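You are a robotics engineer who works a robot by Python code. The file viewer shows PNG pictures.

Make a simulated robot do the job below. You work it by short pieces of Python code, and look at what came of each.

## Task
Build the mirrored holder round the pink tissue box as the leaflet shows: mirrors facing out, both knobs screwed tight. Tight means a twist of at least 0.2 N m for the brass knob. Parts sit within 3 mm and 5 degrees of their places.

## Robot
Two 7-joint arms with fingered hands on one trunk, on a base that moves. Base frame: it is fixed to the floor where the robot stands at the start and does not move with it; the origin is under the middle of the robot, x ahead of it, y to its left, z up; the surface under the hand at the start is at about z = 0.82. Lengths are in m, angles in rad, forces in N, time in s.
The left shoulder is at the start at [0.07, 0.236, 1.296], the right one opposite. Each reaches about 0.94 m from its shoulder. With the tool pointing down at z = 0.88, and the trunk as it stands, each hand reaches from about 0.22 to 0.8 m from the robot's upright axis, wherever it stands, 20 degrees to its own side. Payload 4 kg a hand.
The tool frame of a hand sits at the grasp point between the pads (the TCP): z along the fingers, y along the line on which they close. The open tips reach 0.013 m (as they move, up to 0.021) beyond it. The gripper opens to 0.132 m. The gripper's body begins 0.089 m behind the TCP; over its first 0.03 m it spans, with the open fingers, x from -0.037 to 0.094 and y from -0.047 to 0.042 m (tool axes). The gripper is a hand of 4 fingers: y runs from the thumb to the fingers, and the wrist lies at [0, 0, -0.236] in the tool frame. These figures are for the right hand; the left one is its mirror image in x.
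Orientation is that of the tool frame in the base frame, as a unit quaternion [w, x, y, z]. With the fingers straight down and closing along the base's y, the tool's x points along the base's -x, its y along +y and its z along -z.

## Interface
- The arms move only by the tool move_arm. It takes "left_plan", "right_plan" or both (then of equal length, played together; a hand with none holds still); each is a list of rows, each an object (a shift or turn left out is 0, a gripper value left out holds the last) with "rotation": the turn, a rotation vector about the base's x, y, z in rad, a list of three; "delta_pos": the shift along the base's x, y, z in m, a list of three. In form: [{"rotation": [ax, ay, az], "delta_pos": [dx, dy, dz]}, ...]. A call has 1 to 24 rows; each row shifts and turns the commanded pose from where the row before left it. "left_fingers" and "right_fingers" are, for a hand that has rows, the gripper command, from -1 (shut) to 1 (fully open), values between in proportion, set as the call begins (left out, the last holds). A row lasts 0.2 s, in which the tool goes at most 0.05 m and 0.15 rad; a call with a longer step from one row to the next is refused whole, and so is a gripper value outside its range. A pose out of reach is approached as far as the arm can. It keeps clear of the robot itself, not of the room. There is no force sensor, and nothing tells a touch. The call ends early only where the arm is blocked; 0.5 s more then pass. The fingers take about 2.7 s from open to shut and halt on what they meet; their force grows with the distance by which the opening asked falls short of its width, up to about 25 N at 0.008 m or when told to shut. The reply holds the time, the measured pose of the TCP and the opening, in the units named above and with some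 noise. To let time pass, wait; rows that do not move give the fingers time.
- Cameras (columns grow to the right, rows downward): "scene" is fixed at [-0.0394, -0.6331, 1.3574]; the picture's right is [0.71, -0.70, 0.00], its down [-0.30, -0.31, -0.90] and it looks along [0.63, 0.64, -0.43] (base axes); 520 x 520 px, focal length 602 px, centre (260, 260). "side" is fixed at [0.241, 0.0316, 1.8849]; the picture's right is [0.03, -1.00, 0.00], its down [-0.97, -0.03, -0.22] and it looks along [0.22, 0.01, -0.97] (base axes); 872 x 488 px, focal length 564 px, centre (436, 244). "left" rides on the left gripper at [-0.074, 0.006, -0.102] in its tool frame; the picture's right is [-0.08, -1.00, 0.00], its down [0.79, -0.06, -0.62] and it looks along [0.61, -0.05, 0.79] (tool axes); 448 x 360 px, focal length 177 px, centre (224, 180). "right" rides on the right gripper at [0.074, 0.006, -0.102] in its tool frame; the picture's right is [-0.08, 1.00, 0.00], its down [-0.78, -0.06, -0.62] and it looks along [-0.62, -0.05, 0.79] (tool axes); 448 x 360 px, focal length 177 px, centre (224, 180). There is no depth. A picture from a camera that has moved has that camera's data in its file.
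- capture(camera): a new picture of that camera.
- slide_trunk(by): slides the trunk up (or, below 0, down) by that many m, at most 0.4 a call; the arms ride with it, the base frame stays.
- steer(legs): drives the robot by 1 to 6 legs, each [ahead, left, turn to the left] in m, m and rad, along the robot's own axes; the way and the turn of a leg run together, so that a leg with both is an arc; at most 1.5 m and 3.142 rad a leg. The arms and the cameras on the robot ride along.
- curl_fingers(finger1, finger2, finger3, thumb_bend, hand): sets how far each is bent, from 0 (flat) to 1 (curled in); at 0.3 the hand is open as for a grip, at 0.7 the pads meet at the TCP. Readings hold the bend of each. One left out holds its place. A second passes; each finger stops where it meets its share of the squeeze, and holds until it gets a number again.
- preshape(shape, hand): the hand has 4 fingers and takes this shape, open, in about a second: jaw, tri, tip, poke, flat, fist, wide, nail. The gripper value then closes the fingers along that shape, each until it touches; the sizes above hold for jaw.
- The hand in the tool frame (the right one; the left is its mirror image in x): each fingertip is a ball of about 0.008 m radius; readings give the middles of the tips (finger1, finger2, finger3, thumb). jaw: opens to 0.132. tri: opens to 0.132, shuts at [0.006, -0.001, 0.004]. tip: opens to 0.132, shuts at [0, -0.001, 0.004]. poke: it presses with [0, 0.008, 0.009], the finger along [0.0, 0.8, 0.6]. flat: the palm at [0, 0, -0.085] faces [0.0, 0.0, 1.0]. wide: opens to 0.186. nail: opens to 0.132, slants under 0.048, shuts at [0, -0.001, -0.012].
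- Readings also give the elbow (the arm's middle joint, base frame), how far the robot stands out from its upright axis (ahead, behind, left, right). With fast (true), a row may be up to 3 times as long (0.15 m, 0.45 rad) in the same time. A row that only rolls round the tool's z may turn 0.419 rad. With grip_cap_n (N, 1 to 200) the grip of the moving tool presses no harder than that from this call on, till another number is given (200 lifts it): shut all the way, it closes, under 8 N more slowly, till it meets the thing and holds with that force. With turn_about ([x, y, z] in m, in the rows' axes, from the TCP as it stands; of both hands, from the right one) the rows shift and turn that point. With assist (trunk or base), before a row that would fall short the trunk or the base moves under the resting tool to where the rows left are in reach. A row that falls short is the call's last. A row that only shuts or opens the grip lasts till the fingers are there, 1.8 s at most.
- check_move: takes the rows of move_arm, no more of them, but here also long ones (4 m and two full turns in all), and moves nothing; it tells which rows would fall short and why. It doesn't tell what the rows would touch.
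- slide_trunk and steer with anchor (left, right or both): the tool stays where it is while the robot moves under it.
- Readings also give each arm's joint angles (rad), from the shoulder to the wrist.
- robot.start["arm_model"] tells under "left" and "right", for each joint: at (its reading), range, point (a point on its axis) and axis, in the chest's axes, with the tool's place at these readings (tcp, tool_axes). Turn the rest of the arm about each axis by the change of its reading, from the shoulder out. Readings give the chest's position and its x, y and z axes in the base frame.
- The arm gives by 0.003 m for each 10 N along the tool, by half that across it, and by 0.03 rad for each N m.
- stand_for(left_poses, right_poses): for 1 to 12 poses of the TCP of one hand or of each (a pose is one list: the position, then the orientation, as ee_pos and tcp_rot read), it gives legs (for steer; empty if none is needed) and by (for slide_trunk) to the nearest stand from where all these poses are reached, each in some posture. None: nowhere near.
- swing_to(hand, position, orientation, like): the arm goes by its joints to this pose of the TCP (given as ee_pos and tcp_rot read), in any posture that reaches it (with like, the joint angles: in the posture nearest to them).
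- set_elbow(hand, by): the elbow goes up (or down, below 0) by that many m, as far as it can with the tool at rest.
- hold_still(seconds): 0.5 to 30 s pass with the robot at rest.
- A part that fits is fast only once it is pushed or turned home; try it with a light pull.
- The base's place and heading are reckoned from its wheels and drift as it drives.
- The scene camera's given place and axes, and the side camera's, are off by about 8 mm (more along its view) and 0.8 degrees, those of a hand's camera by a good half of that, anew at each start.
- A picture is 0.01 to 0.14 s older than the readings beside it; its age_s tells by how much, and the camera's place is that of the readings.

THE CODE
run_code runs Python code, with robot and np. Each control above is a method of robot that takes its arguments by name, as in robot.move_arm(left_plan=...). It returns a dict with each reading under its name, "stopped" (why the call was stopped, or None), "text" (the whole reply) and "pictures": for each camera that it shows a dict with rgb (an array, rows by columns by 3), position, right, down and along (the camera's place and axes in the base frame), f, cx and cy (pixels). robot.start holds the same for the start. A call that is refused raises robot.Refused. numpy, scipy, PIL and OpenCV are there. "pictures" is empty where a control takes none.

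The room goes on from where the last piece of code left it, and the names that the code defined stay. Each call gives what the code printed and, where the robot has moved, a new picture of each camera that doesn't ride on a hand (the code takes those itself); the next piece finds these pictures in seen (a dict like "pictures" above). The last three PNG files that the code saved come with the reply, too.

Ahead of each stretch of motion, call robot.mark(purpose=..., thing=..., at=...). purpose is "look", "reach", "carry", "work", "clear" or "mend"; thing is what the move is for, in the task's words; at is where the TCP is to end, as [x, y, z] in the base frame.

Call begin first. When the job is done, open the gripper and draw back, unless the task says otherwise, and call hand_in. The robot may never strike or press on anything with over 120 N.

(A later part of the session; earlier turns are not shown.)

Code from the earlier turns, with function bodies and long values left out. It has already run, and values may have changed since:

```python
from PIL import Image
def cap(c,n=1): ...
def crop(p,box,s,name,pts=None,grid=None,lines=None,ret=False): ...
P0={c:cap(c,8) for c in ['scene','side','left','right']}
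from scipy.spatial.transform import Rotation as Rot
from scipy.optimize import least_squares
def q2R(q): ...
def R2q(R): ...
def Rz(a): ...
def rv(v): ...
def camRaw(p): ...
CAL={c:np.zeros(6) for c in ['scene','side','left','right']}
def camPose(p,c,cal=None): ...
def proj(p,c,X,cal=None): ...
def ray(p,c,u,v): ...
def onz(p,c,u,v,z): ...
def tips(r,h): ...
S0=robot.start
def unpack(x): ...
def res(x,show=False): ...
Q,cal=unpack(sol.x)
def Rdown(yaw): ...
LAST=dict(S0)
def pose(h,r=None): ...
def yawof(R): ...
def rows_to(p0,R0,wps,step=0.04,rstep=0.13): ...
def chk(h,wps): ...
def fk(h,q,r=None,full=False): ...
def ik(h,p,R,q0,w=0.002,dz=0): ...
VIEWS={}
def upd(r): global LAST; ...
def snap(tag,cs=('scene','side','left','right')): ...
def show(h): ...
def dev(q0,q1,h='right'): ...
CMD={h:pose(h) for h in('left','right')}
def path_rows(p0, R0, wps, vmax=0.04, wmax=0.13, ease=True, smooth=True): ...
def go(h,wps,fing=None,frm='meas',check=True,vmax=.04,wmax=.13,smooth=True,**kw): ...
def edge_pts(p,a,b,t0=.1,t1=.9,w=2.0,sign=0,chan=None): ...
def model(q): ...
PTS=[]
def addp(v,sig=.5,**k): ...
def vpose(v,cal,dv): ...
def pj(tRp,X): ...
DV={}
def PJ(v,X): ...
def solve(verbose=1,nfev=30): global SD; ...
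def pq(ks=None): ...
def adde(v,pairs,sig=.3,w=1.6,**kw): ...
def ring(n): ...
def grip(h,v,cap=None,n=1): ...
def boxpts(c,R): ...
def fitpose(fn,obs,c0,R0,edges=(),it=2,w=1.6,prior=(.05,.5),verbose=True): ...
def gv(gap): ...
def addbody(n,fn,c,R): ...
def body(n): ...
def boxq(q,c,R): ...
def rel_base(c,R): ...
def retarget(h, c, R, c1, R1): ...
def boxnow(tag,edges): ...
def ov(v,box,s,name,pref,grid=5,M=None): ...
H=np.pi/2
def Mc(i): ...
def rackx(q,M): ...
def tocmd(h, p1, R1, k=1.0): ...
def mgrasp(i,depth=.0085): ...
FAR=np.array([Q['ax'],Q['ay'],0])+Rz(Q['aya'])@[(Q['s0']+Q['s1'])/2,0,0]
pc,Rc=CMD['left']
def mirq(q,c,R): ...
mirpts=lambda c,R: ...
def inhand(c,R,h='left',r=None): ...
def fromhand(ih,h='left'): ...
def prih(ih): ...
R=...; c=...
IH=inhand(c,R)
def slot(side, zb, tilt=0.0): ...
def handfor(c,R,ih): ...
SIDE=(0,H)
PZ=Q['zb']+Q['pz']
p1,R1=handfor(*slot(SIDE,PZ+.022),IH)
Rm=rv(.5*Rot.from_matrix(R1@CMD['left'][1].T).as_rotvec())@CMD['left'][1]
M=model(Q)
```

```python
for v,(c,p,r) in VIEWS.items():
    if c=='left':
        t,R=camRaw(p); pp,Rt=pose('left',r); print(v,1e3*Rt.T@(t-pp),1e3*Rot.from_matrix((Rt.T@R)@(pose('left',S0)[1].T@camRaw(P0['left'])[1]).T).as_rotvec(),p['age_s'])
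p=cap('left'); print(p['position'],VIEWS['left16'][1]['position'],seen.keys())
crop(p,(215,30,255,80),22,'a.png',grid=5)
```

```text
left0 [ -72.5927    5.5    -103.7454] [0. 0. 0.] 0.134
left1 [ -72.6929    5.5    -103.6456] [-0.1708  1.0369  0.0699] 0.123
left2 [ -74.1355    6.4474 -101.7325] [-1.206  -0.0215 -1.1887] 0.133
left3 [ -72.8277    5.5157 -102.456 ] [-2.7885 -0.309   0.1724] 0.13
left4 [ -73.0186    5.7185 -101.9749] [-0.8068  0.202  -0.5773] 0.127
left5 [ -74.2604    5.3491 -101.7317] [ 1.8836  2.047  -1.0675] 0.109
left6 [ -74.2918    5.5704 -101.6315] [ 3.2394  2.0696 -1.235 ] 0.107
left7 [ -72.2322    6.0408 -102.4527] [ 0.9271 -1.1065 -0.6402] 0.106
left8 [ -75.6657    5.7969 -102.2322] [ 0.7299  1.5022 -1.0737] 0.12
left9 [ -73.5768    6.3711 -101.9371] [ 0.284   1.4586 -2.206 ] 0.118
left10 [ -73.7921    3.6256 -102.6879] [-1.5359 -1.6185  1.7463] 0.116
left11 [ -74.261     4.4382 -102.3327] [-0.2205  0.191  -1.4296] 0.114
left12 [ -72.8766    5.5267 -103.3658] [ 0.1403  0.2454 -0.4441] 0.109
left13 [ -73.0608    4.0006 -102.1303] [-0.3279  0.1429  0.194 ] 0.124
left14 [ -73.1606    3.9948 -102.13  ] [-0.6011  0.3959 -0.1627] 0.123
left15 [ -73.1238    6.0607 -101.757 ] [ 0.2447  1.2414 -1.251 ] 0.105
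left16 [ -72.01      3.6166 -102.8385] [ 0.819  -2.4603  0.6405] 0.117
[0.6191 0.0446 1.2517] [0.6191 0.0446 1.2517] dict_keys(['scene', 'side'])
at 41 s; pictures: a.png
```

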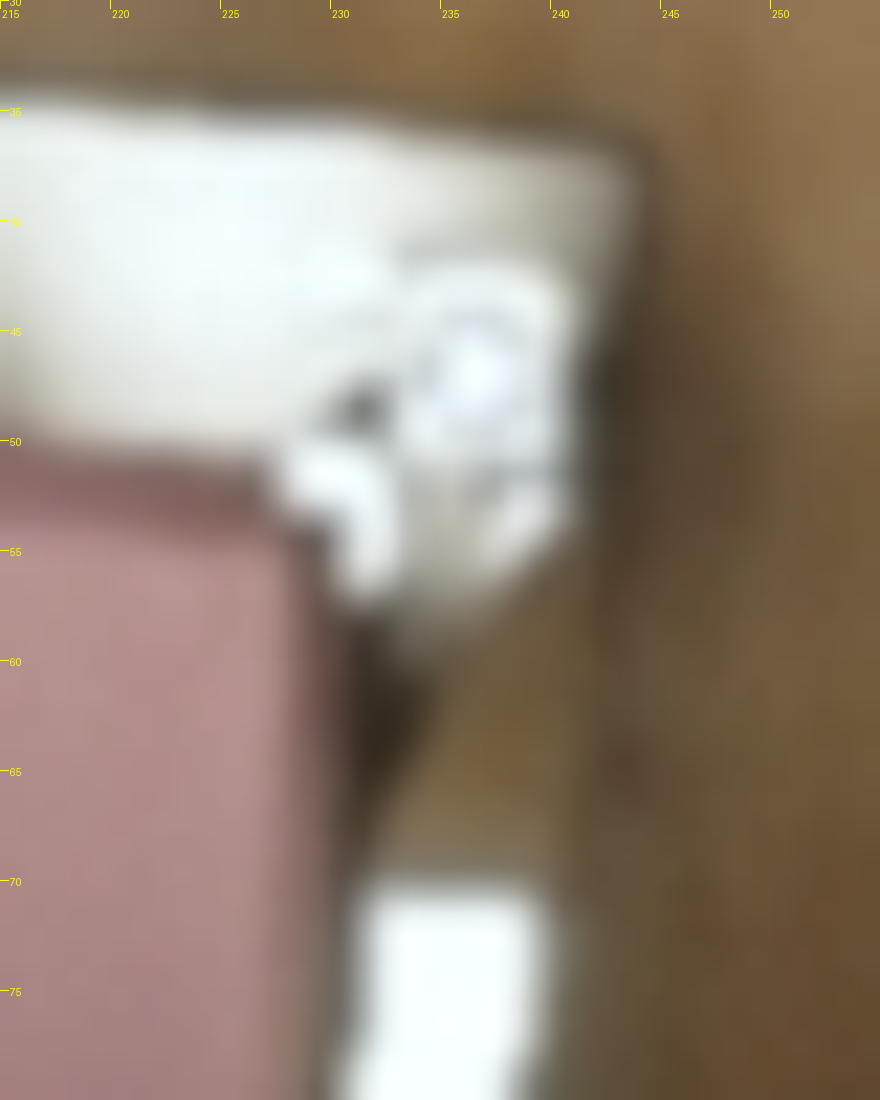

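```python
CT={}
for h in('left','right'):
    ts=[];Rs=[]
    for v,(c,p,r) in VIEWS.items():
        if c==h:
            t,R=camRaw(p); pp,Rt=pose(h,r); ts.append(Rt.T@(t-pp)); Rs.append(Rt.T@R)
    CT[h]=(np.array([-.0737 if h=='left' else .0737,.0056,-.1022]),Rot.from_matrix(Rs).mean().as_matrix()); print(h,np.mean(ts,0))
rpose=pose
def campose_tool(h,p):
    t,R=camRaw(p); Rt=R@CT[h][1].T; return t-Rt@CT[h][0],Rt
def pose(h,r=None):
    if isinstance(r,str): return campose_tool(h,VIEWS[h+r][1])
    if r is not None: return rpose(h,r)
    return campose_tool(h,robot.capture(camera=h)['pictures'][h])
print(pose('left')[0]-CMD['left'][0],Rot.from_matrix(pose('left')[1]@CMD['left'][1].T).as_rotvec())
addp('left11',.6,pc1c1FL=(55.8,19.7),pc1lFL=(96.8,24.6),ps1lFL=(100,35.8),ps0lFL=(105,53.2),pi0lFL=(107,62),pli0FL=(101,71.5),pls0FL=(94,71),pls1FL=(80.5,69),plc1FL=(72.5,68.5),pi0i0FL=(98.5,61.5),stFL=(39.2,38.4),
 pc1c1FR=(429.7,66),pc1lFR=(394,61.5),ps1lFR=(390,71),ps0lFR=(379.7,86),pi0lFR=(376.7,93.2),pli0FR=(379.7,102.3),pls1FR=(397.5,104.3),pi0i0FR=(383.5,94),B11tFL=(124.7,66.5),B11tFR=(354.7,90.7),B11tNR=(284.7,228.3),B11tNL=(157.7,218),stNR=(301.3,266))
addp('left16',.4,stFL=(236.6,47),B11tFL=(228,54.7),atFL=(244.3,36.7),pli0FL=(227.3,53.5),pi0lFL=(230.2,57.4),ps0lFL=(233,57.4))
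addbody('A16',mirq,*fromhand((IH[0],rv([.03,0,0])@IH[1])))
addp('left16',.4,A16tCF=(231.5,70.2),A16tCT=(240,70.5),A16tDF=(219.7,224.8),A16tDT=(223.8,225))
addp('left16',.8,A16bCF=(240.3,53.6))
addp('scene16',.5,A16tCF=(257,122.3),A16bCF=(258,205.5),A16bDF=(316.3,224),A16tDF=(319.3,135.3))
addp('right16',.7,A16bDF=(172,256.3),A16bCF=(190,285),A16tCF=(183.6,345))
PTS[:]=[o for o in PTS if (o[0],o[1])!=('right16','A16tCF')]
import time; t0=time.time(); solve(0)
adde('left16',['B11tFL B11tNL .03 .4','B11tFL B11tFR .05 .6','A16tCF A16tDF .75 .95','A16tCT A16tDT .6 .95','A16tCT A16tDT .02 .2','atFL atNL .1 .3'])
adde('scene16',['A16tCF A16bCF','A16bCF A16bDF','A16tDF A16bDF'])
adde('right16',['B11tFR B11tNR','B11tFL B11tNL','B11tFR B11tFL .2 .9','A16tCF A16bCF .1 .8','A16bCF A16bDF .5 .9','A16tDF A16bDF .55 .9','ltFR ltNR','ltNR ltNL','ltNL ltFL','ltFL ltFR'])
solve(1); print(time.time()-t0); pq('zb ax ay aya at pz sz sp c1 s1 s0 i0 c0 l mw mh mt'); print(CAL); print(DV)
def slotrel(c,R,side):
    cs,Rs=slot(side,Q['zb']+Q['pz']); M=mirpts(c,R); o=cs+Rs[:,2]*Q['mh']/2
    a,b=[1e3*Rs.T@(M[k]-o) for k in('bC','bD')]
    print('bC along %.2f across %.2f up %.2f | bD along %.2f across %.2f up %.2f | rot'%(a[0]+Q['mw']*500,a[1],-a[2],b[0]-Q['mw']*500,b[1],-b[2]),Rot.from_matrix(Rs.T@R).as_rotvec())
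c,R=body('A16'); slotrel(c,R,SIDE); IH=inhand(c,R); prih(IH)
```

```text
left [-0.0734  0.0052 -0.1024]
right [ 0.0751  0.0055 -0.1023]
[-0.0013 -0.0001  0.0016] [ 0.0054 -0.0033 -0.0033]
left0 rms 0.54 {'bbNL': (0.5, 1.0), 'abNL': (-1.1, -1.3)}
left10 rms 0.51 {'pc1c1FL': (-0.9, -0.0), 'plc1FL': (1.0, -0.3), 'ps0lFR': (1.1, -0.2), 'pli0FR': (-0.8, 0.1), 'pls0FR': (-1.5, 0.7), 'pls1FR': (-0.9, -0.4), 'pc1lNL': (0.5, 0.9), 'ltFL': (1.3, 0.2)}
left11 rms 0.54 {'pc1c1FL': (-1.0, 0.1), 'pli0FR': (-1.3, -0.0), 'pls1FR': (-1.0, 0.0), 'B11tFL': (-1.1, 0.4), 'B11tNR': (0.8, -0.1), 'B11tNL': (0.8, 1.3), 'stNR': (0.2, 1.0)}
left12 rms 0.37 {'M2bLf': (-0.2, -1.1), 'M1bLf': (0.2, -1.0)}
left16 rms 0.31 {}
left2 rms 0.46 {'pc0s0NR': (-1.1, -0.7), 'pc0s1NR': (-1.0, -0.5), 'stNR': (-0.3, 0.9), 'btNR': (-0.2, 0.9), 'atNL': (0.0, -1.2)}
left7 rms 0.52 {'pli0NR': (0.8, -0.8), 'plc1NR': (-1.4, -0.3)}
left8 rms 0.39 {'B8tNR': (0.8, -0.2), 'B8tNL': (0.1, 0.9)}
left9 rms 0.39 {'pc1c1FL': (-0.2, -0.9), 'pc1c1FR': (1.2, 0.2)}
right0 rms 0.3 {'bbFR': (-0.1, 0.8)}
right1 rms 0.48 {'abFR': (0.2, -1.6), 'abNR': (-0.1, -1.3), 'dNR': (0.8, -0.1)}
right16 rms 1.3 {'A16bDF': (-0.7, -2.1), 'A16bCF': (0.1, -1.3)}
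right8 rms 0.17 {}
scene0 rms 0.47 {'ltNL': (-1.0, 0.4), 'M1tLn': (-1.1, -0.1), 'M1tRn': (-1.4, 0.2), 'M3tLn': (-0.6, -0.9), 'M4tRn': (-1.0, 0.1)}
scene12 rms 0.46 {}
scene16 rms 0.4 {'A16bDF': (0.4, 0.8)}
scene8 rms 0.42 {'atNL': (-0.1, -1.1)}
side0 rms 0.28 {}
side8 rms 0.24 {}
tip ('scene0', 'right', 1) [-1.1754  0.5327]
tip ('scene0', 'right', 2) [-1.0746 -0.4595]
tip ('scene0', 'right', 3) [-1.1273 -1.0915]
  edge side1 atFL atFR [-0.6  0.3 -0.5 -0.2]
  edge side1 atFR atNR [-0.4 -0.5 -0.5]
  edge side1 atNL atFL [-0.3 -0.6 -0.4 -0.3 -0.4 -0.3]
  edge left2 btNR btNL [ 0.4  0.3  0.4 -0.6 -0.6 -0.5]
  edge left2 btNL btFL [ 0.1 -0.6  0.6 -0.2 -0.1 -0.1]
  edge left2 atNL atNR [-0.3 -0.1 -0.1 -0.1 -0.3 -0.7]
  edge right1 btNR bbNR [ 0.5  1.2 -0.3]
  edge left8 B8tFR B8tNR [-0.5 -0.2 -0.2]
  edge left8 B8tNR B8tNL [-0.1  0.   0.2 -0.6 -0.7  0.8]
  edge left8 B8tNL B8tFL [ 1.   0.9 -0.3 -0.2 -0.2]
  edge scene8 B8tNL B8bNL [-0.5 -0.2 -0.3 -0.1 -0.4 -0.3]
  edge scene8 B8tNL B8tNR [-0.3 -0.3 -0.6  0.5]
  edge side8 B8tNL B8tNR [ 0.  -0.3 -0.1  0.5 -0. ]
  edge right8 B8bFR B8bNR [ 0.2 -0.   0.5 -1.5  0.6]
  edge right8 B8bFR B8tFR [ 0.3  0.5 -0.3 -0.5]
  edge left11 B11tFL B11tFR [-0.6  0.   0.6  0.3 -0.1 -0.1]
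  edge left11 B11tFR B11tNR [ 0.1  0.1 -0.6  0.2 -0.1]
  edge left11 B11tNR B11tNL [ 0.3  0.3  0.4 -0.4 -0.5 -0.7]
  edge scene12 B11bNR B11bFR [-0.5 -0.1]
  edge left16 B11tFL B11tFR [-0.5]
  edge scene16 A16tDF A16bDF [ 0.1 -1.  -0.6 -0.8  0.4 -0.6]
  edge right16 A16tDF A16bDF [ 0.8  0.6 -0.7 -0.4]
36.04251980781555
zb=0.8342(0.6)  ax=0.5589(0.2)  ay=-0.0318(0.2)  aya=0.0739(1.3)  at=0.0178(0.4)  pz=0.1588(0.4)  sz=0.1740(0.4)  sp=0.0650(0.1)  c1=0.0696(0.1)  s1=0.0667(0.1)  s0=0.0613(0.1)  i0=0.0585(0.1)  c0=0.0606(0.2)  l=0.0551(0.1)  mw=0.1196(0.3)  mh=0.1380(0.5)  mt=0.0040(0.1)
{'scene': array([ 0.0074, -0.0057,  0.0085,  0.0017, -0.0004, -0.0145]), 'side': array([-0.0054, -0.005 , -0.0089,  0.003 , -0.0002,  0.0043]), 'left': array([-0.0011,  0.0024, -0.0007, -0.0009, -0.0037,  0.0026]), 'right': array([-0.0006,  0.0041,  0.0087,  0.0044, -0.0051,  0.0048])}
{'left0': array([ 0.0005,  0.    , -0.0001,  0.0044, -0.0011,  0.0002]), 'left2': array([-0.0002, -0.0007,  0.0002, -0.0013,  0.0018,  0.0005]), 'right0': array([-0.0001, -0.0001,  0.    , -0.0051, -0.    , -0.0003]), 'right1': array([ 0.0001,  0.0003,  0.0003,  0.0004,  0.0002, -0.0005]), 'left7': array([ 0.0001, -0.0001,  0.0001, -0.0001,  0.    , -0.0002]), 'left8': array([-0.0002,  0.0001, -0.0003, -0.0002, -0.0015, -0.0019]), 'right8': array([ 0.0001, -0.0001, -0.0001, -0.    ,  0.0003, -0.0003]), 'left10': array([ 0.0003,  0.0005,  0.0002, -0.    ,  0.0007,  0.0005]), 'left9': array([ 0.0002, -0.0001,  0.0002, -0.0003, -0.0001, -0.0007]), 'left12': array([-0.0001,  0.    , -0.0004,  0.0011,  0.0003,  0.0001]), 'left11': array([-0.001 ,  0.    , -0.    , -0.0003,  0.0004,  0.0001]), 'left16': array([ 0.    , -0.    ,  0.    , -0.0005,  0.0002,  0.0002]), 'right16': array([-0.0003,  0.    , -0.0001, -0.0008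,  0.0007,  0.0011])}
bC along -0.00 across -7.15 up 22.85 | bD along -0.00 across -6.85 up 22.33 | rot [ 0.0425 -0.0043  0.0026]
in hand: top mid [-1.5007 -0.206  -3.9543] rot [ 0.0984 -0.0055 -0.0089]
at 41 s; pictures: none, as the robot has not moved
```

```python
def withtilt(ih,th):
    top=ih[0]-ih[1][:,2]*Q['mh']/2+[0,0,.0085]; a=Rot.from_matrix(ih[1]).as_rotvec(); D=rv([th-a[0],0,0])
    return top+D@(ih[0]-top),D@ih[1]
PZ=Q['zb']+Q['pz']
p1,R1=handfor(*slot(SIDE,PZ+.004),withtilt(IH,.118))
r=go('left',[tocmd('left',p1,R1)],frm='cmd',vmax=.008,wmax=.025)
snap('17'); print(LAST['left_fingertips'])
def localfit(fn,c0,R0,edges,fixed,pts={},fpts={},w=2.5,it=3,verbose=False,pri=None):
    # pose of a held part, with each picture tied to the holder by the fixed edges seen in it
    MM=model(Q); vs=sorted(set(edges)|set(fixed)|set(pts)); hv=[v for v in vs if VIEWS[v][0] in('left','right')]
    for v in hv: DV.setdefault(v,np.zeros(6))
    E=[]
    def un(x): return c0+x[:3],rv(x[3:6])@R0,{v:x[6+6*i:12+6*i] for i,v in enumerate(hv)}
    def res(x,show=False):
        c,R,dv=un(x); M={**MM,**fn(c,R)}; C={v:vpose(v,CAL,dv) for v in vs}
        r=[x[:3]/.01,x[3:6]/.05]+[dv[v]/np.array([.0004]*3+[.0012]*3) for v in hv]
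        for v,o in pts.items():
            e=pj(C[v],[M[k] for k in o])-np.array([u[:2] for u in o.values()]); r.append((e/np.array([u[2] if len(u)>2 else .4 for u in o.values()])[:,None]).ravel())
            if show: print(v,dict(zip(o,np.round(e,1).tolist())))
        for v,a,b,P in E:
            A,B=pj(C[v],[M[a],M[b]]); d=(B-A)/np.linalg.norm(B-A); e=(P-A)@np.array([-d[1],d[0]]); r.append(e/.3)
            if show: print('  ',v,a,b,e.round(1))
        return np.concatenate(r)
    x=np.zeros(6+6*len(hv))
    if pts: x=least_squares(res,x,loss='soft_l1',x_scale=.01).x
    for k in range(it):
        c,R,dv=un(x); M={**MM,**fn(c,R)}; E=[]
        for dd in(edges,fixed):
          for v,es in dd.items():
            for e in es:
                e=e.split(); a,b=e[:2]; t=[float(z) for z in e[2:4]] or [.1,.9]; sg=int(e[4]) if len(e)>4 else 0
                A,B=pj(vpose(v,CAL,dv),[M[a],M[b]]); P=edge_pts(VIEWS[v][1],A,B,*t,w=w if k==0 and dd is edges else 1.4,sign=sg)
                if len(P): E.append((v,a,b,P))
        s=least_squares(res,x,loss='soft_l1',x_scale=.01); x=s.x
    if verbose: res(x,True)
    c,R,dv=un(x); DV.update(dv); return c,R
RFIX=['B11tFR B11tNR','B11tFL B11tNL','ltFR ltNR','ltNR ltNL','ltNL ltFL','ltFL ltFR']
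def farfit(t,ih,verbose=True,pts={}):
    return localfit(mirpts,*fromhand(ih),{'left'+t:['tCF tDF .75 .95','tCT tDT .6 .95','tCT tDT .02 .2','tCF tDF .02 .15','tCF tCT .2 .8'],'scene'+t:['tCF bCF .1 .85','bCF bDF .15 .8','tDF bDF .1 .85 1'],'right'+t:['tCF bCF .1 .7','tDF bDF .55 .9 1']},
     {'left'+t:['B11tFL B11tNL .03 .4','atFL atNL .1 .3'],'right'+t:RFIX},verbose=verbose,pts=pts)
c,R=farfit('17',withtilt(IH,.118)); slotrel(c,R,SIDE); IH=inhand(c,R); prih(IH)
Mm=mirpts(c,R)
crop(VIEWS['left17'][1],(215,30,255,80),20,'a.png',grid=5,pts=PJ('left17',[Mm[k] for k in('bCF','bCT','tCF','tCT')]))
crop(VIEWS['scene17'][1],(240,195,330,255),14,'b.png',grid=10,pts=PJ('scene17',[Mm[k] for k in('bCF','bDF','bDT')]))
crop(VIEWS['right17'][1],(155,225,215,295),14,'c.png',grid=10,pts=PJ('right17',[Mm[k] for k in('bCF','bDF','bDT')]))
```

```text
4 rows; err mm [-0.8502  1.0034  0.1565] mrad [ 1.8335 -5.1164 -4.5076]
left [ 0.6228 -0.0275  1.1295] yaw 1.6338 z [-0.1153 -0.0169 -0.9932] gap 0.0004 q [2.093, -0.3, -2.457, 0.794, -1.204, 1.173, -0.471] t 42.0 stopped None
[[-0.0232, 0.0087, 0.0049], [-0.0003, 0.0073, 0.005], [0.0236, 0.0071, 0.0054], [-0.0002, -0.0095, 0.003]]
   left17 tCF tDF [ 0.2  0.2 -0.1]
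   left17 tCT tDT [-0.3  0.1  0.2 -0.9]
   left17 tCT tDT [0.4 0.5]
   left17 tCF tDF [-0.3 -0.4]
   left17 tCF tCT [ 0.1 -0.1]
   scene17 tCF bCF [-0.  -0.1 -0.3  0.   0.2  0.1]
   scene17 bCF bDF [ 0.   0.  -0.1]
   right17 tCF bCF [-0.2 -0.1 -0.   0.1]
   left17 B11tFL B11tNL [ 0.6  0.3 -0. ]
   left17 atFL atNL [-0.3 -0.2]
   right17 B11tFR B11tNR [-0.2 -0.1 -0.2 -0.2]
   right17 B11tFL B11tNL [0.2 0.2 0.2]
   right17 ltFR ltNR [-0.2 -0.1 -0.1 -0.   0.  -0. ]
   right17 ltNR ltNL [ 0.1  0.1 -0.1 -0.1  0. ]
   right17 ltNL ltFL [-0.1 -0.2 -0.1 -0.2 -0.1]
   right17 ltFL ltFR [ 0.1  0.   0.  -0.1 -0.1]
bC along 0.58 across 1.14 up 3.43 | bD along 0.57 across 1.80 up 4.00 | rot [-0.017   0.0047  0.0056]
in hand: top mid [-0.495  -0.277  -5.1154] rot [ 0.0994 -0.0045 -0.0045]
at 42 s; pictures: scene, side, a.png, b.png, c.png
```

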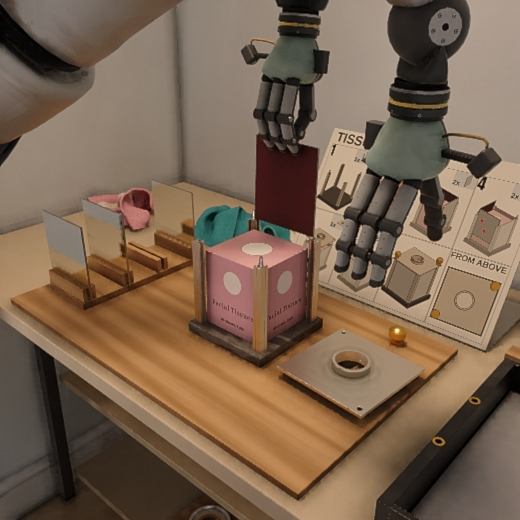

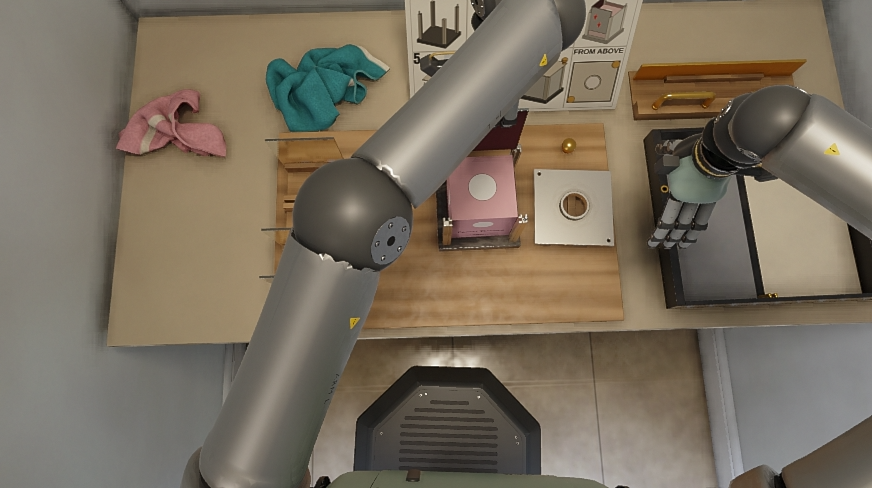

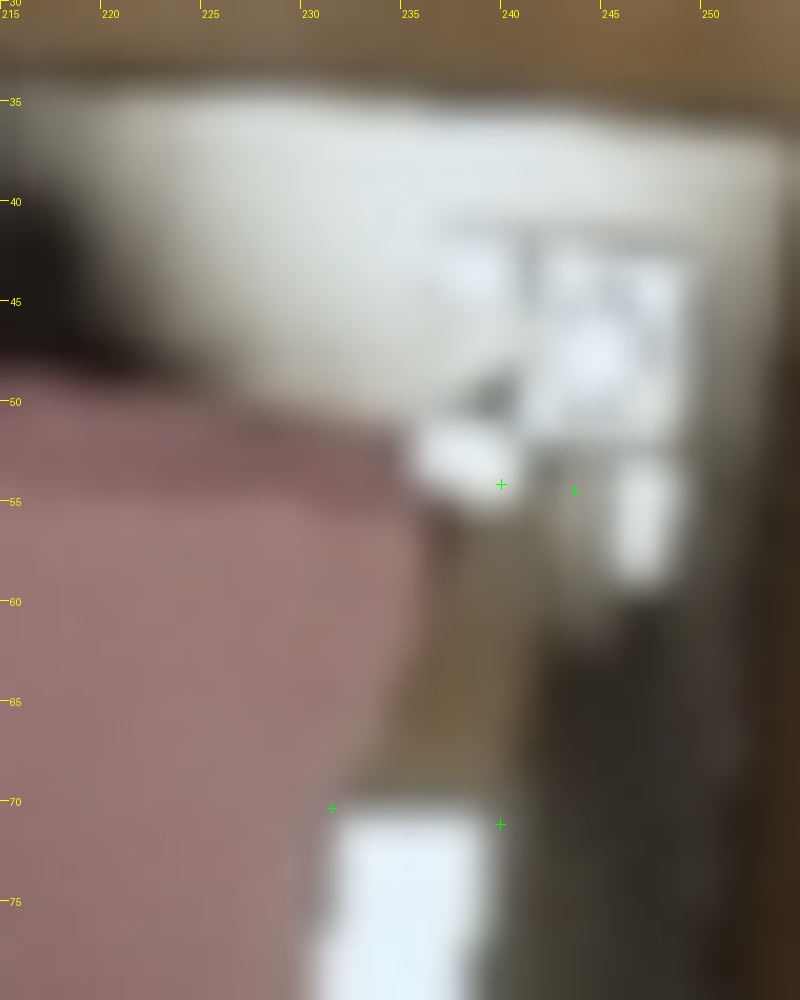

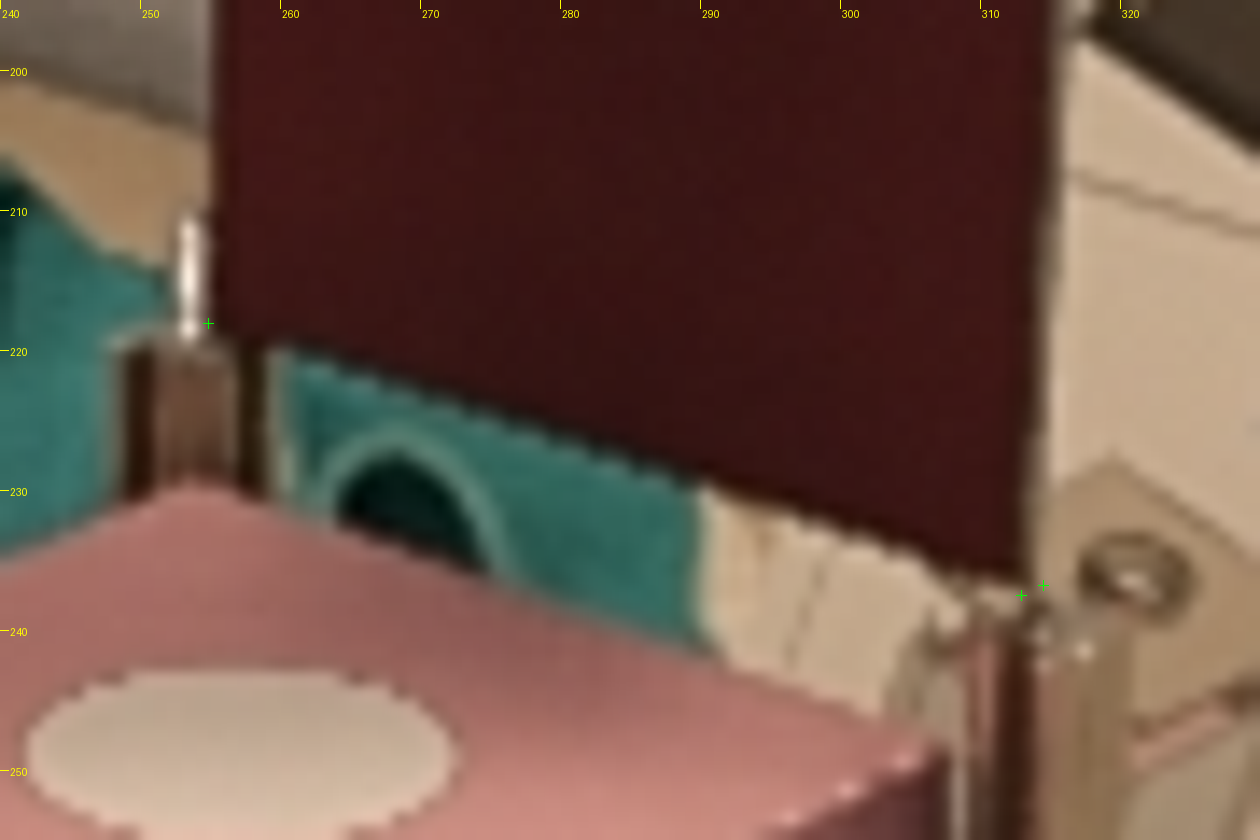

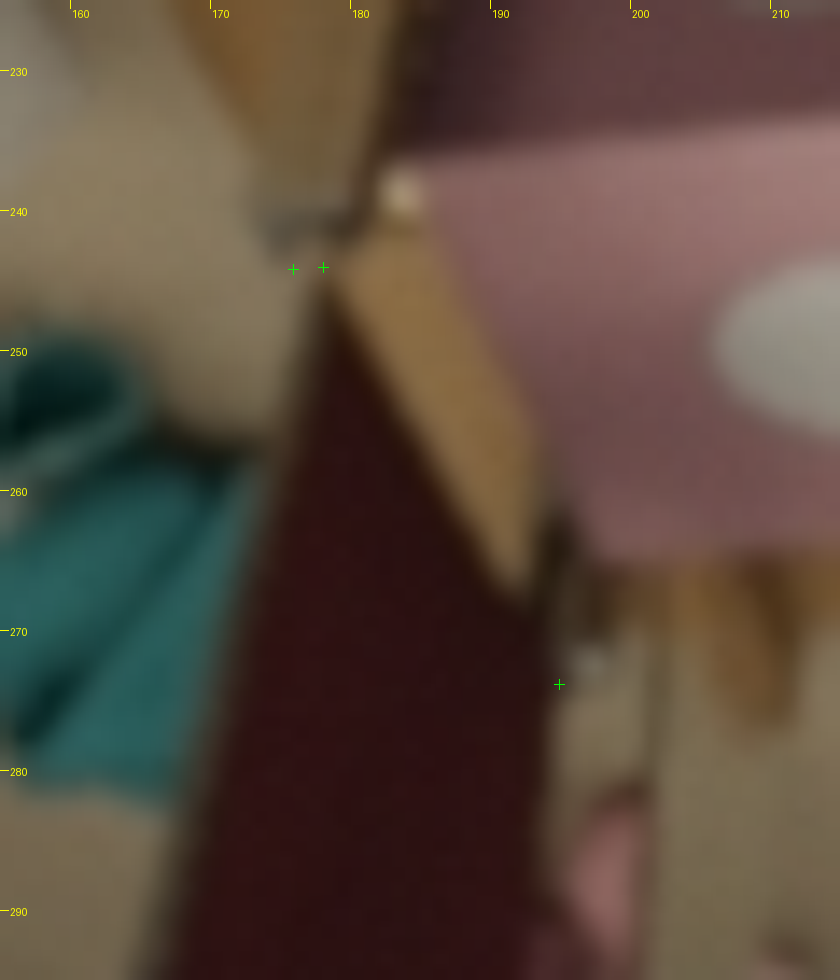

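```python
M=model(Q)
print({k:PJ('left17',M[k])[0].round(1).tolist() for k in('stFL','pc1lFL','ps1lFL','ps0lFL','pc1c1FL','pli0FL','pls0FL','B11tFL','ps0c0FL','ps1c0FL')},DV['left17'],DV['right17'])
pts={'left17':dict(stFL=(245,47.7,.3),pc1lFL=(248.7,59.9,.3),ps1lFL=(245.7,59.7,.3),pc1c1FL=(250,42.5),pli0FL=(235.5,54.7),pls0FL=(235.8,51.3),B11tFL=(236.8,56),bCF=(238.8,55.4,.2),bCT=(242.5,55.6,.2),tCF=(231.6,70.4,.3),tCT=(240,70.9,.3),tDF=(219.7,224.8),tDT=(223.8,225))}
c,R=farfit('17',IH,pts=pts); slotrel(c,R,SIDE); IH=inhand(c,R); prih(IH); print(DV['left17'],DV['right17'])
def enh(v,box,s,name,lo=None,hi=None,**k):
    im=VIEWS[v][1]['rgb'].astype(float); sub=im[box[1]:box[3],box[0]:box[2]]
    lo=np.percentile(sub,1) if lo is None else lo; hi=np.percentile(sub,99) if hi is None else hi
    return crop(np.clip((im-lo)/(hi-lo)*255,0,255).astype(np.uint8),box,s,name,**k)
enh('left17',(225,42,255,76),30,'a.png',lo=40,hi=170,grid=2)
crop(VIEWS['left17'][1],(205,200,240,235),24,'b.png',grid=5)
crop(VIEWS['side17'][1],(470,100,540,170),14,'c.png',grid=5,pts=PJ('side17',[mirpts(c,R)[k] for k in('bDF','tDF','tDT')]))
```

```text
{'stFL': [244.3, 48.3], 'pc1lFL': [247.6, 59.2], 'ps1lFL': [245.0, 58.9], 'ps0lFL': [240.2, 58.5], 'pc1c1FL': [249.5, 42.8], 'pli0FL': [235.0, 54.4], 'pls0FL': [235.2, 51.3], 'B11tFL': [235.7, 56.3], 'ps0c0FL': [240.8, 52.6], 'ps1c0FL': [245.7, 53.0]} [ 0.0003 -0.0009  0.0001  0.0003  0.     -0.    ] [-0.0005  0.0002 -0.0001 -0.0004  0.0003  0.0007]
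left17 {'stFL': [-0.1, 0.5], 'pc1lFL': [-0.7, -0.9], 'ps1lFL': [-0.2, -0.9], 'pc1c1FL': [0.0, 0.3], 'pli0FL': [0.1, -0.4], 'pls0FL': [0.0, -0.1], 'B11tFL': [-0.5, 0.2], 'bCF': [0.1, -0.0], 'bCT': [0.1, 0.1], 'tCF': [0.1, -0.0], 'tCT': [-0.1, 0.2], 'tDF': [-0.6, 0.1], 'tDT': [-0.3, 0.4]}
   left17 tCF tDF [0.2 0.3 0. ]
   left17 tCT tDT [-0.3  0.1  0.2  0.7 -0.9]
   left17 tCT tDT [0.3 0.4]
   left17 tCF tDF [-0.2 -0.3]
   left17 tCF tCT [ 0.2 -0. ]
   scene17 tCF bCF [-0.1 -0.2 -0.4 -0.1  0.  -0. ]
   scene17 bCF bDF [-0.2 -0.1 -0.1]
   right17 tCF bCF [-0.1 -0.1 -0.1 -0.1]
   left17 B11tFL B11tNL [ 0.4  0.2 -0.1]
   left17 atFL atNL [-0.2 -0.2]
   right17 B11tFR B11tNR [-0.2 -0.1 -0.2 -0.2]
   right17 B11tFL B11tNL [0.2 0.2 0.1]
   right17 ltFR ltNR [-0.1 -0.1 -0.  -0.  -0.  -0. ]
   right17 ltNR ltNL [ 0.1  0.1 -0.1 -0.1 -0. ]
   right17 ltNL ltFL [-0.1 -0.1 -0.1 -0.3 -0.2]
   right17 ltFL ltFR [ 0.1  0.1  0.  -0.1 -0.1]
bC along 1.79 across 2.89 up 3.64 | bD along 1.78 across 3.43 up 5.02 | rot [-0.0263  0.0115  0.0047]
in hand: top mid [-0.2068  0.1983 -5.6455] rot [ 0.0902  0.0024 -0.0051]
[-0.     -0.001   0.0022  0.0006  0.0011  0.0001] [-0.0006  0.0002 -0.0001 -0.0005 -0.0002  0.0023]
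at 42 s; pictures: a.png, b.png, c.png
```

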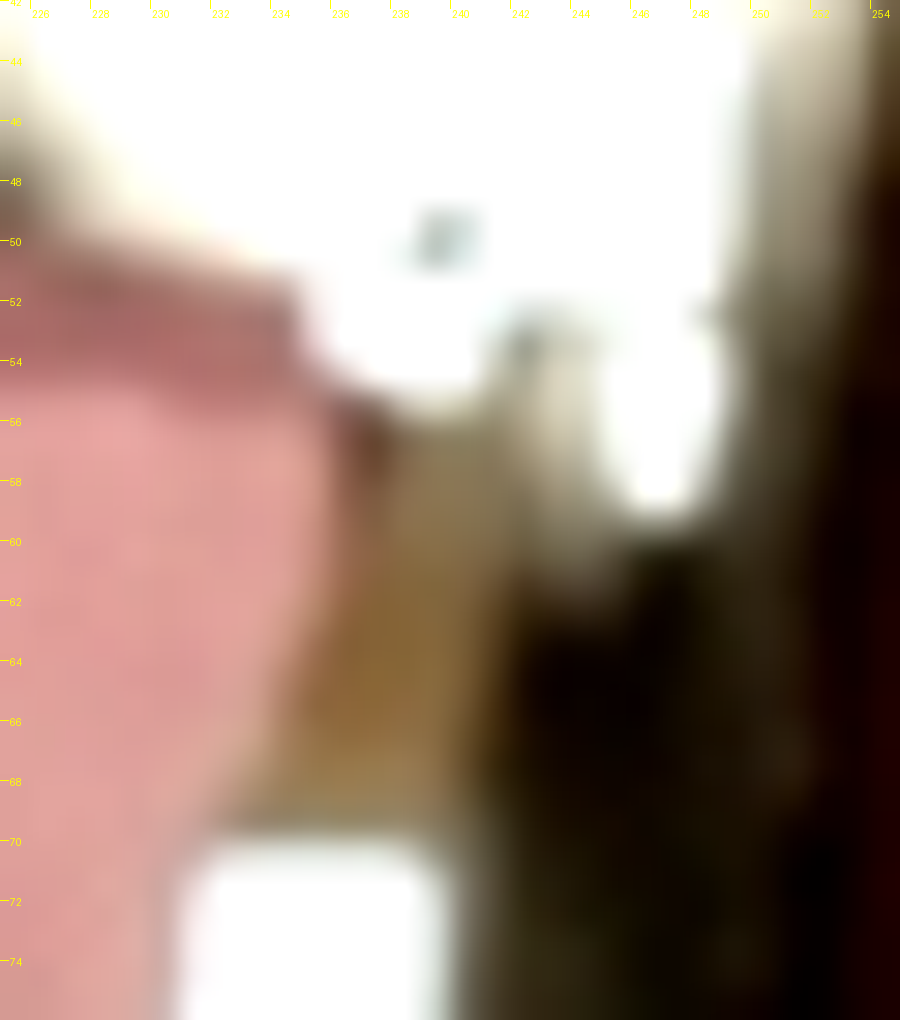

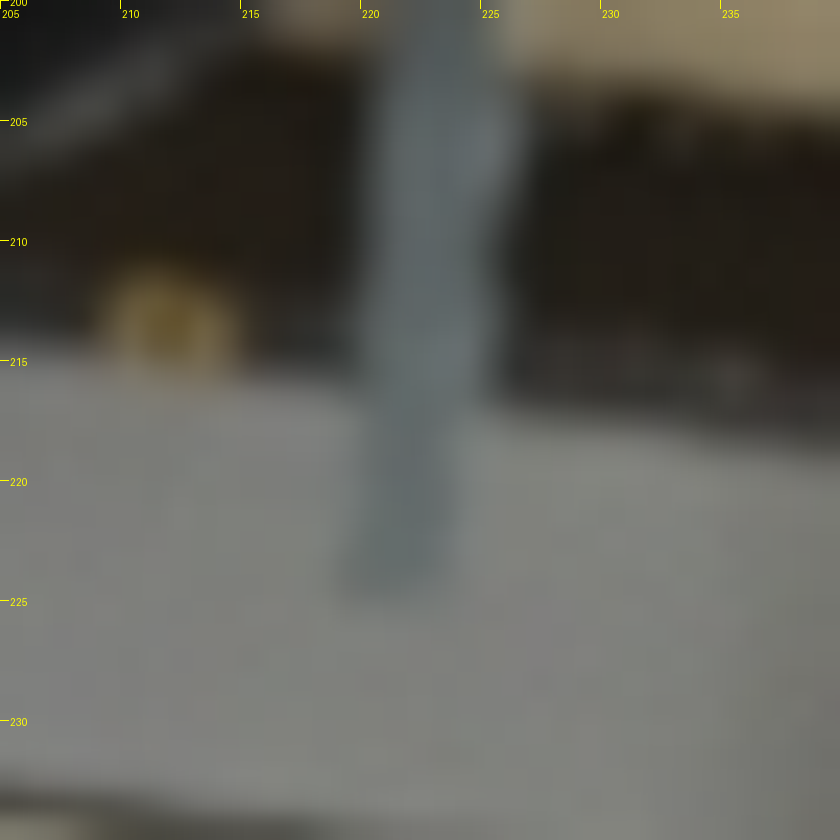

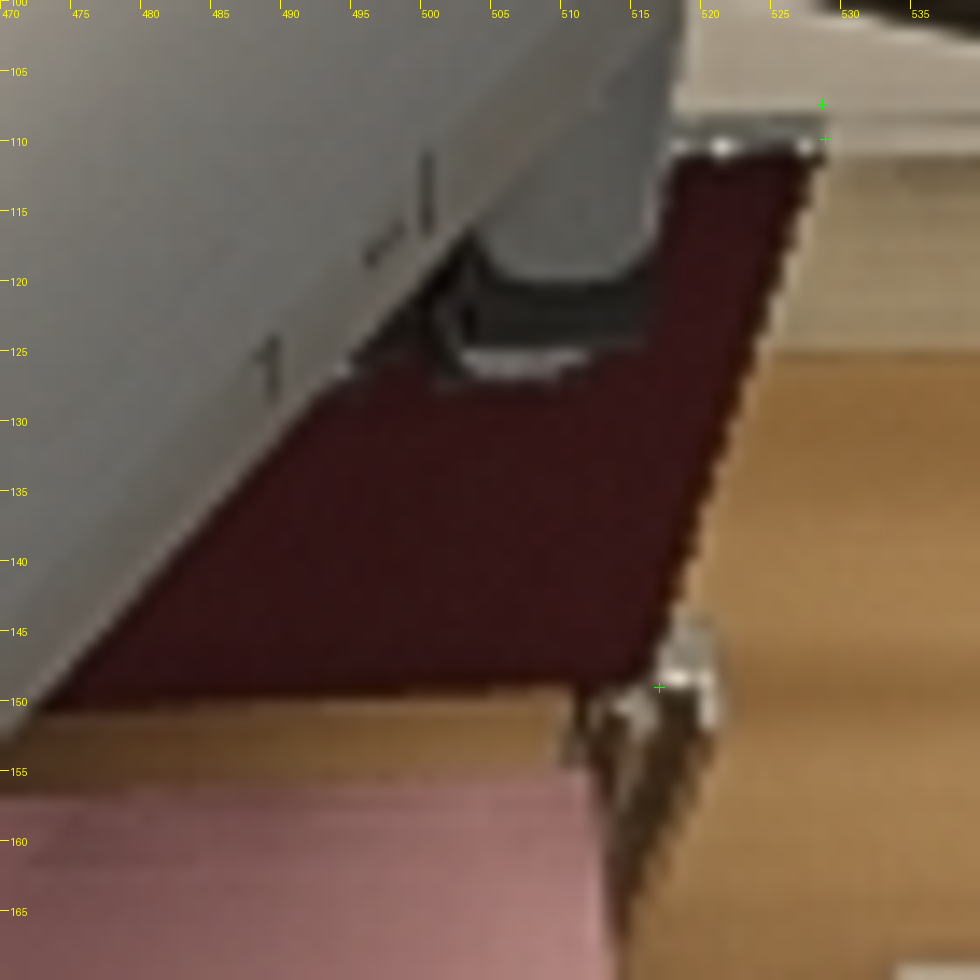

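```python
snap('17b')
for c_ in('left','right','scene','side'):
    a,b=VIEWS[c_+'17'][1],VIEWS[c_+'17b'][1]; print(c_,a['position'],b['position'],b['age_s'],np.abs(a['rgb'].astype(float)-b['rgb']).mean())
def farfit(t,ih,verbose=True,pts={}):
    return localfit(mirpts,*fromhand(ih),{'left'+t:['tCF tDF .75 .95','tCT tDT .6 .95','tCT tDT .02 .2','tCF tDF .02 .15','tCF tCT .2 .8'],'scene'+t:['tCF bCF .1 .85','bCF bDF .15 .8','tDF bDF .1 .85 -1','tCF tDF .75 .95'],'right'+t:['tCF bCF .1 .7','bCF bDF .35 .85'],'side'+t:['tDF bDF .1 .85','bDF bCF .12 .55']},
     {'left'+t:['B11tFL B11tNL .03 .4','atFL atNL .1 .3'],'right'+t:RFIX},verbose=verbose,pts=pts)
pts={'left17b':pts['left17']}
c,R=farfit('17b',IH,pts=pts); slotrel(c,R,SIDE); IH=inhand(c,R); prih(IH); print(DV['left17b'],DV['right17b'])
M=model(Q)
crop(VIEWS['left17b'][1],(130,20,270,140),9,'a.png',grid=10,pts=PJ('left17b',[M[k] for k in('atFL','B11tFL','B11tNL','B11bFL','pc1c1NL','pc1c1FL','stFL')]))
```

```text
left [0.6243 0.0474 1.231 ] [0.6243 0.0474 1.231 ] 0.116 8.720517113095237
right [ 0.5154 -0.3761  1.181 ] [ 0.5154 -0.3761  1.181 ] 0.121 6.127893518518518
scene [-0.0394 -0.6331  1.3574] [-0.0394 -0.6331  1.3574] 0.1 0.8037105522682446
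side [0.241  0.0316 1.8849] [0.241  0.0316 1.8849] 0.12 0.8025768285957788
left17b {'stFL': [-0.2, 0.5], 'pc1lFL': [-0.7, -0.9], 'ps1lFL': [-0.3, -0.9], 'pc1c1FL': [-0.0, 0.3], 'pli0FL': [-0.0, -0.4], 'pls0FL': [-0.0, -0.2], 'B11tFL': [-0.6, 0.2], 'bCF': [0.2, -0.0], 'bCT': [0.1, 0.1], 'tCF': [-0.1, -0.0], 'tCT': [-0.2, 0.2], 'tDF': [-0.4, 0.1], 'tDT': [-0.0, 0.4]}
   left17b tCF tDF [0.5 0.5 0.2]
   left17b tCT tDT [-0.1  0.2  0.3  0.9 -0.7]
   left17b tCT tDT [0.2 0.3]
   left17b tCF tDF [-0.3 -0.4]
   left17b tCF tCT [ 0.1 -0.1]
   scene17b tCF bCF [ 0.  -0.1 -0.3  0.   0.1  0.1]
   scene17b bCF bDF [-0.4 -0.3 -0.2]
   scene17b tDF bDF [-0.4 -0.6 -0.5 -0.3 -0.5 -0.4]
   scene17b tCF tDF [0.  0.2]
   right17b tCF bCF [-0.1 -0.1 -0.  -0. ]
   right17b bCF bDF [-0.2 -0.2]
   side17b tDF bDF [0.1 0.4 0.5]
   side17b bDF bCF [-0.3 -0.1 -0.1]
   left17b B11tFL B11tNL [ 0.4  0.1 -0.3]
   left17b atFL atNL [-0.2 -0.2]
   right17b B11tFR B11tNR [-0.2 -0.2 -0.2 -0.2]
   right17b B11tFL B11tNL [0.2 0.3 0.1]
   right17b ltFR ltNR [-0.1 -0.1 -0.1 -0.  -0.  -0. ]
   right17b ltNR ltNL [ 0.1  0.1 -0.1 -0.1 -0. ]
   right17b ltNL ltFL [-0.1 -0.1 -0.2 -0.2 -0. ]
   right17b ltFL ltFR [ 0.1  0.1  0.1 -0.  -0.1]
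bC along 1.84 across 2.73 up 3.12 | bD along 1.84 across 2.55 up 4.39 | rot [-0.0255  0.0106 -0.0014]
in hand: top mid [-0.0548 -0.2705 -5.1248] rot [ 0.0911  0.0019 -0.0112]
[ 0.0003 -0.0011  0.0017  0.0015  0.0014  0.0036] [-0.0005  0.0002 -0.0001 -0.0007 -0.      0.0022]
at 42 s; pictures: a.png
```

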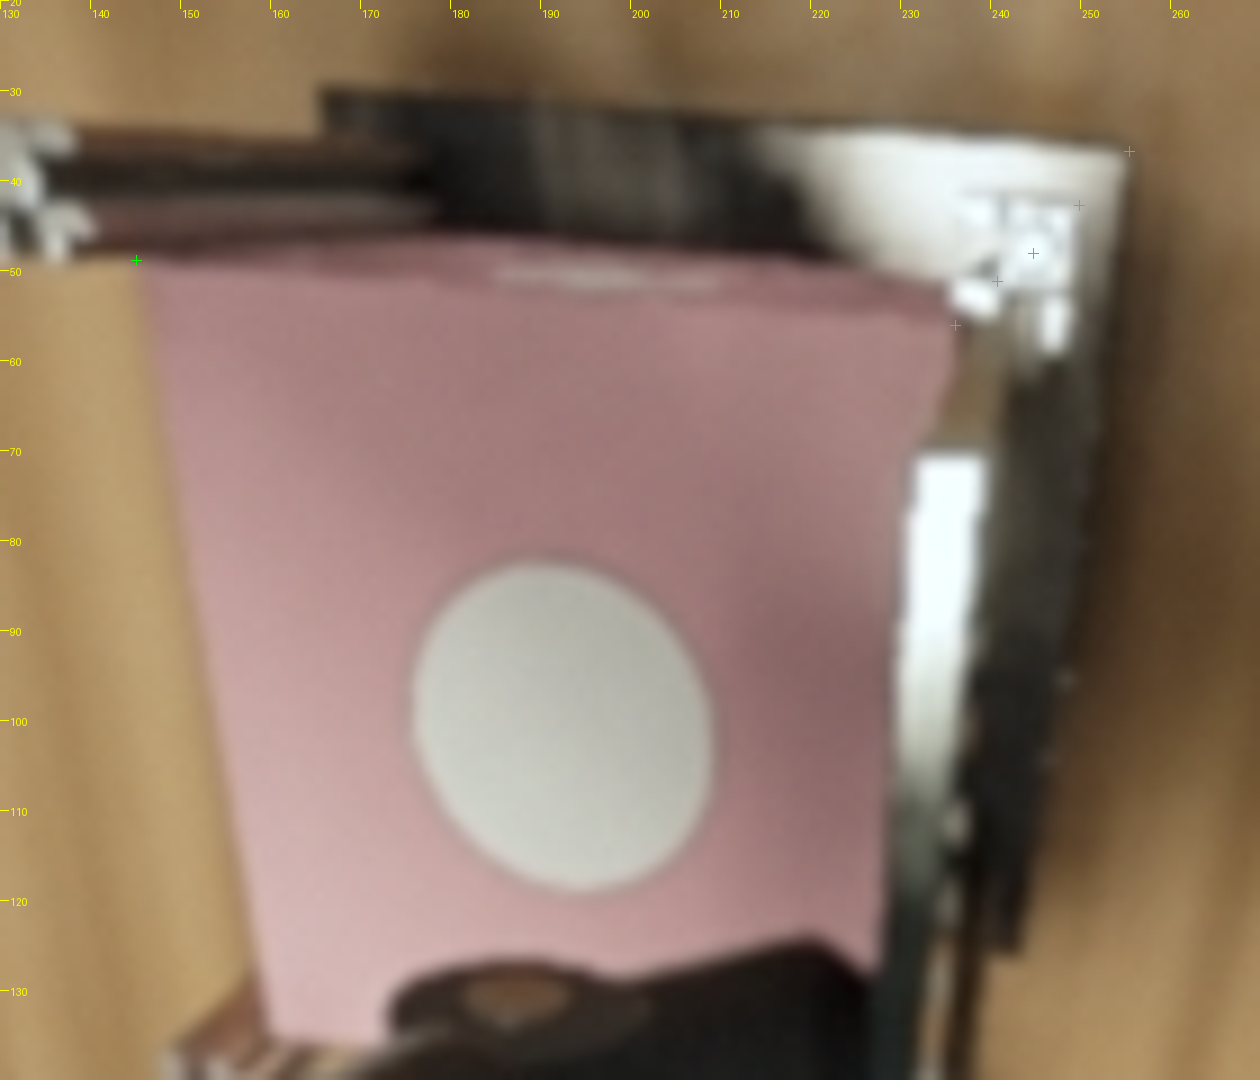

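```python
def nudge(c,R,side,up,tilt=0.,pitch=0.,n=2,along=0.,across=0.):
    cs,Rs=slot(side,Q['zb']+Q['pz']+up); b=cs+Rs[:,2]*Q['mh']/2+Rs@[along,across,0]
    R1=Rs@rv([tilt,pitch,0]); c1=b-R1[:,2]*Q['mh']/2
    return retarget('left',c,R,c1,R1)
def line(h,tgt,n,**kw):
    p0,R0=CMD[h]; p1,R1=tgt; d=(p1-p0)/n; a=Rot.from_matrix(R1@R0.T).as_rotvec()/n
    print('move mm',1e3*d*n,'mrad',1e3*a*n)
    r=upd(robot.move_arm(**{h+'_plan':[dict(delta_pos=d.tolist(),rotation=a.tolist())]*n},**kw)); CMD[h]=(p1,R1)
    if r['stopped']: print('STOPPED',r['stopped'])
    show(h); return r
line('left',nudge(c,R,SIDE,.0028,tilt=-.005,pitch=.008),3)
snap('18')
def endview(t,names=('a.png','b.png')):
    v='left'+t; M=model(Q); u,w=PJ(v,mirpts(*fromhand(IH))['bC'])[0]; box=(int(u)-18,int(w)-16,int(u)+18,int(w)+22)
    a=crop(VIEWS[v][1],box,20,None,grid=2,ret=True); b=enh(v,box,20,None,lo=30,hi=160,grid=2,ret=True)
    im=Image.new('RGB',(a.width*2,a.height)); im.paste(a,(0,0)); im.paste(b,(a.width,0)); im.save(names[0])
endview('18')
crop(VIEWS['side18'][1],(495,130,535,165),24,'b.png',grid=5)
```

```text
move mm [-0.1892  1.4811 -0.9282] mrad [  4.1307 -20.2502  -1.3201]
left [ 0.6215 -0.0261  1.1294] yaw 1.634 z [-0.1021 -0.0104 -0.9947] gap 0.0004 q [2.098, -0.281, -2.417, 0.822, -1.22, 1.121, -0.466] t 43.0 stopped None
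at 43 s; pictures: scene, side, a.png, b.png
```

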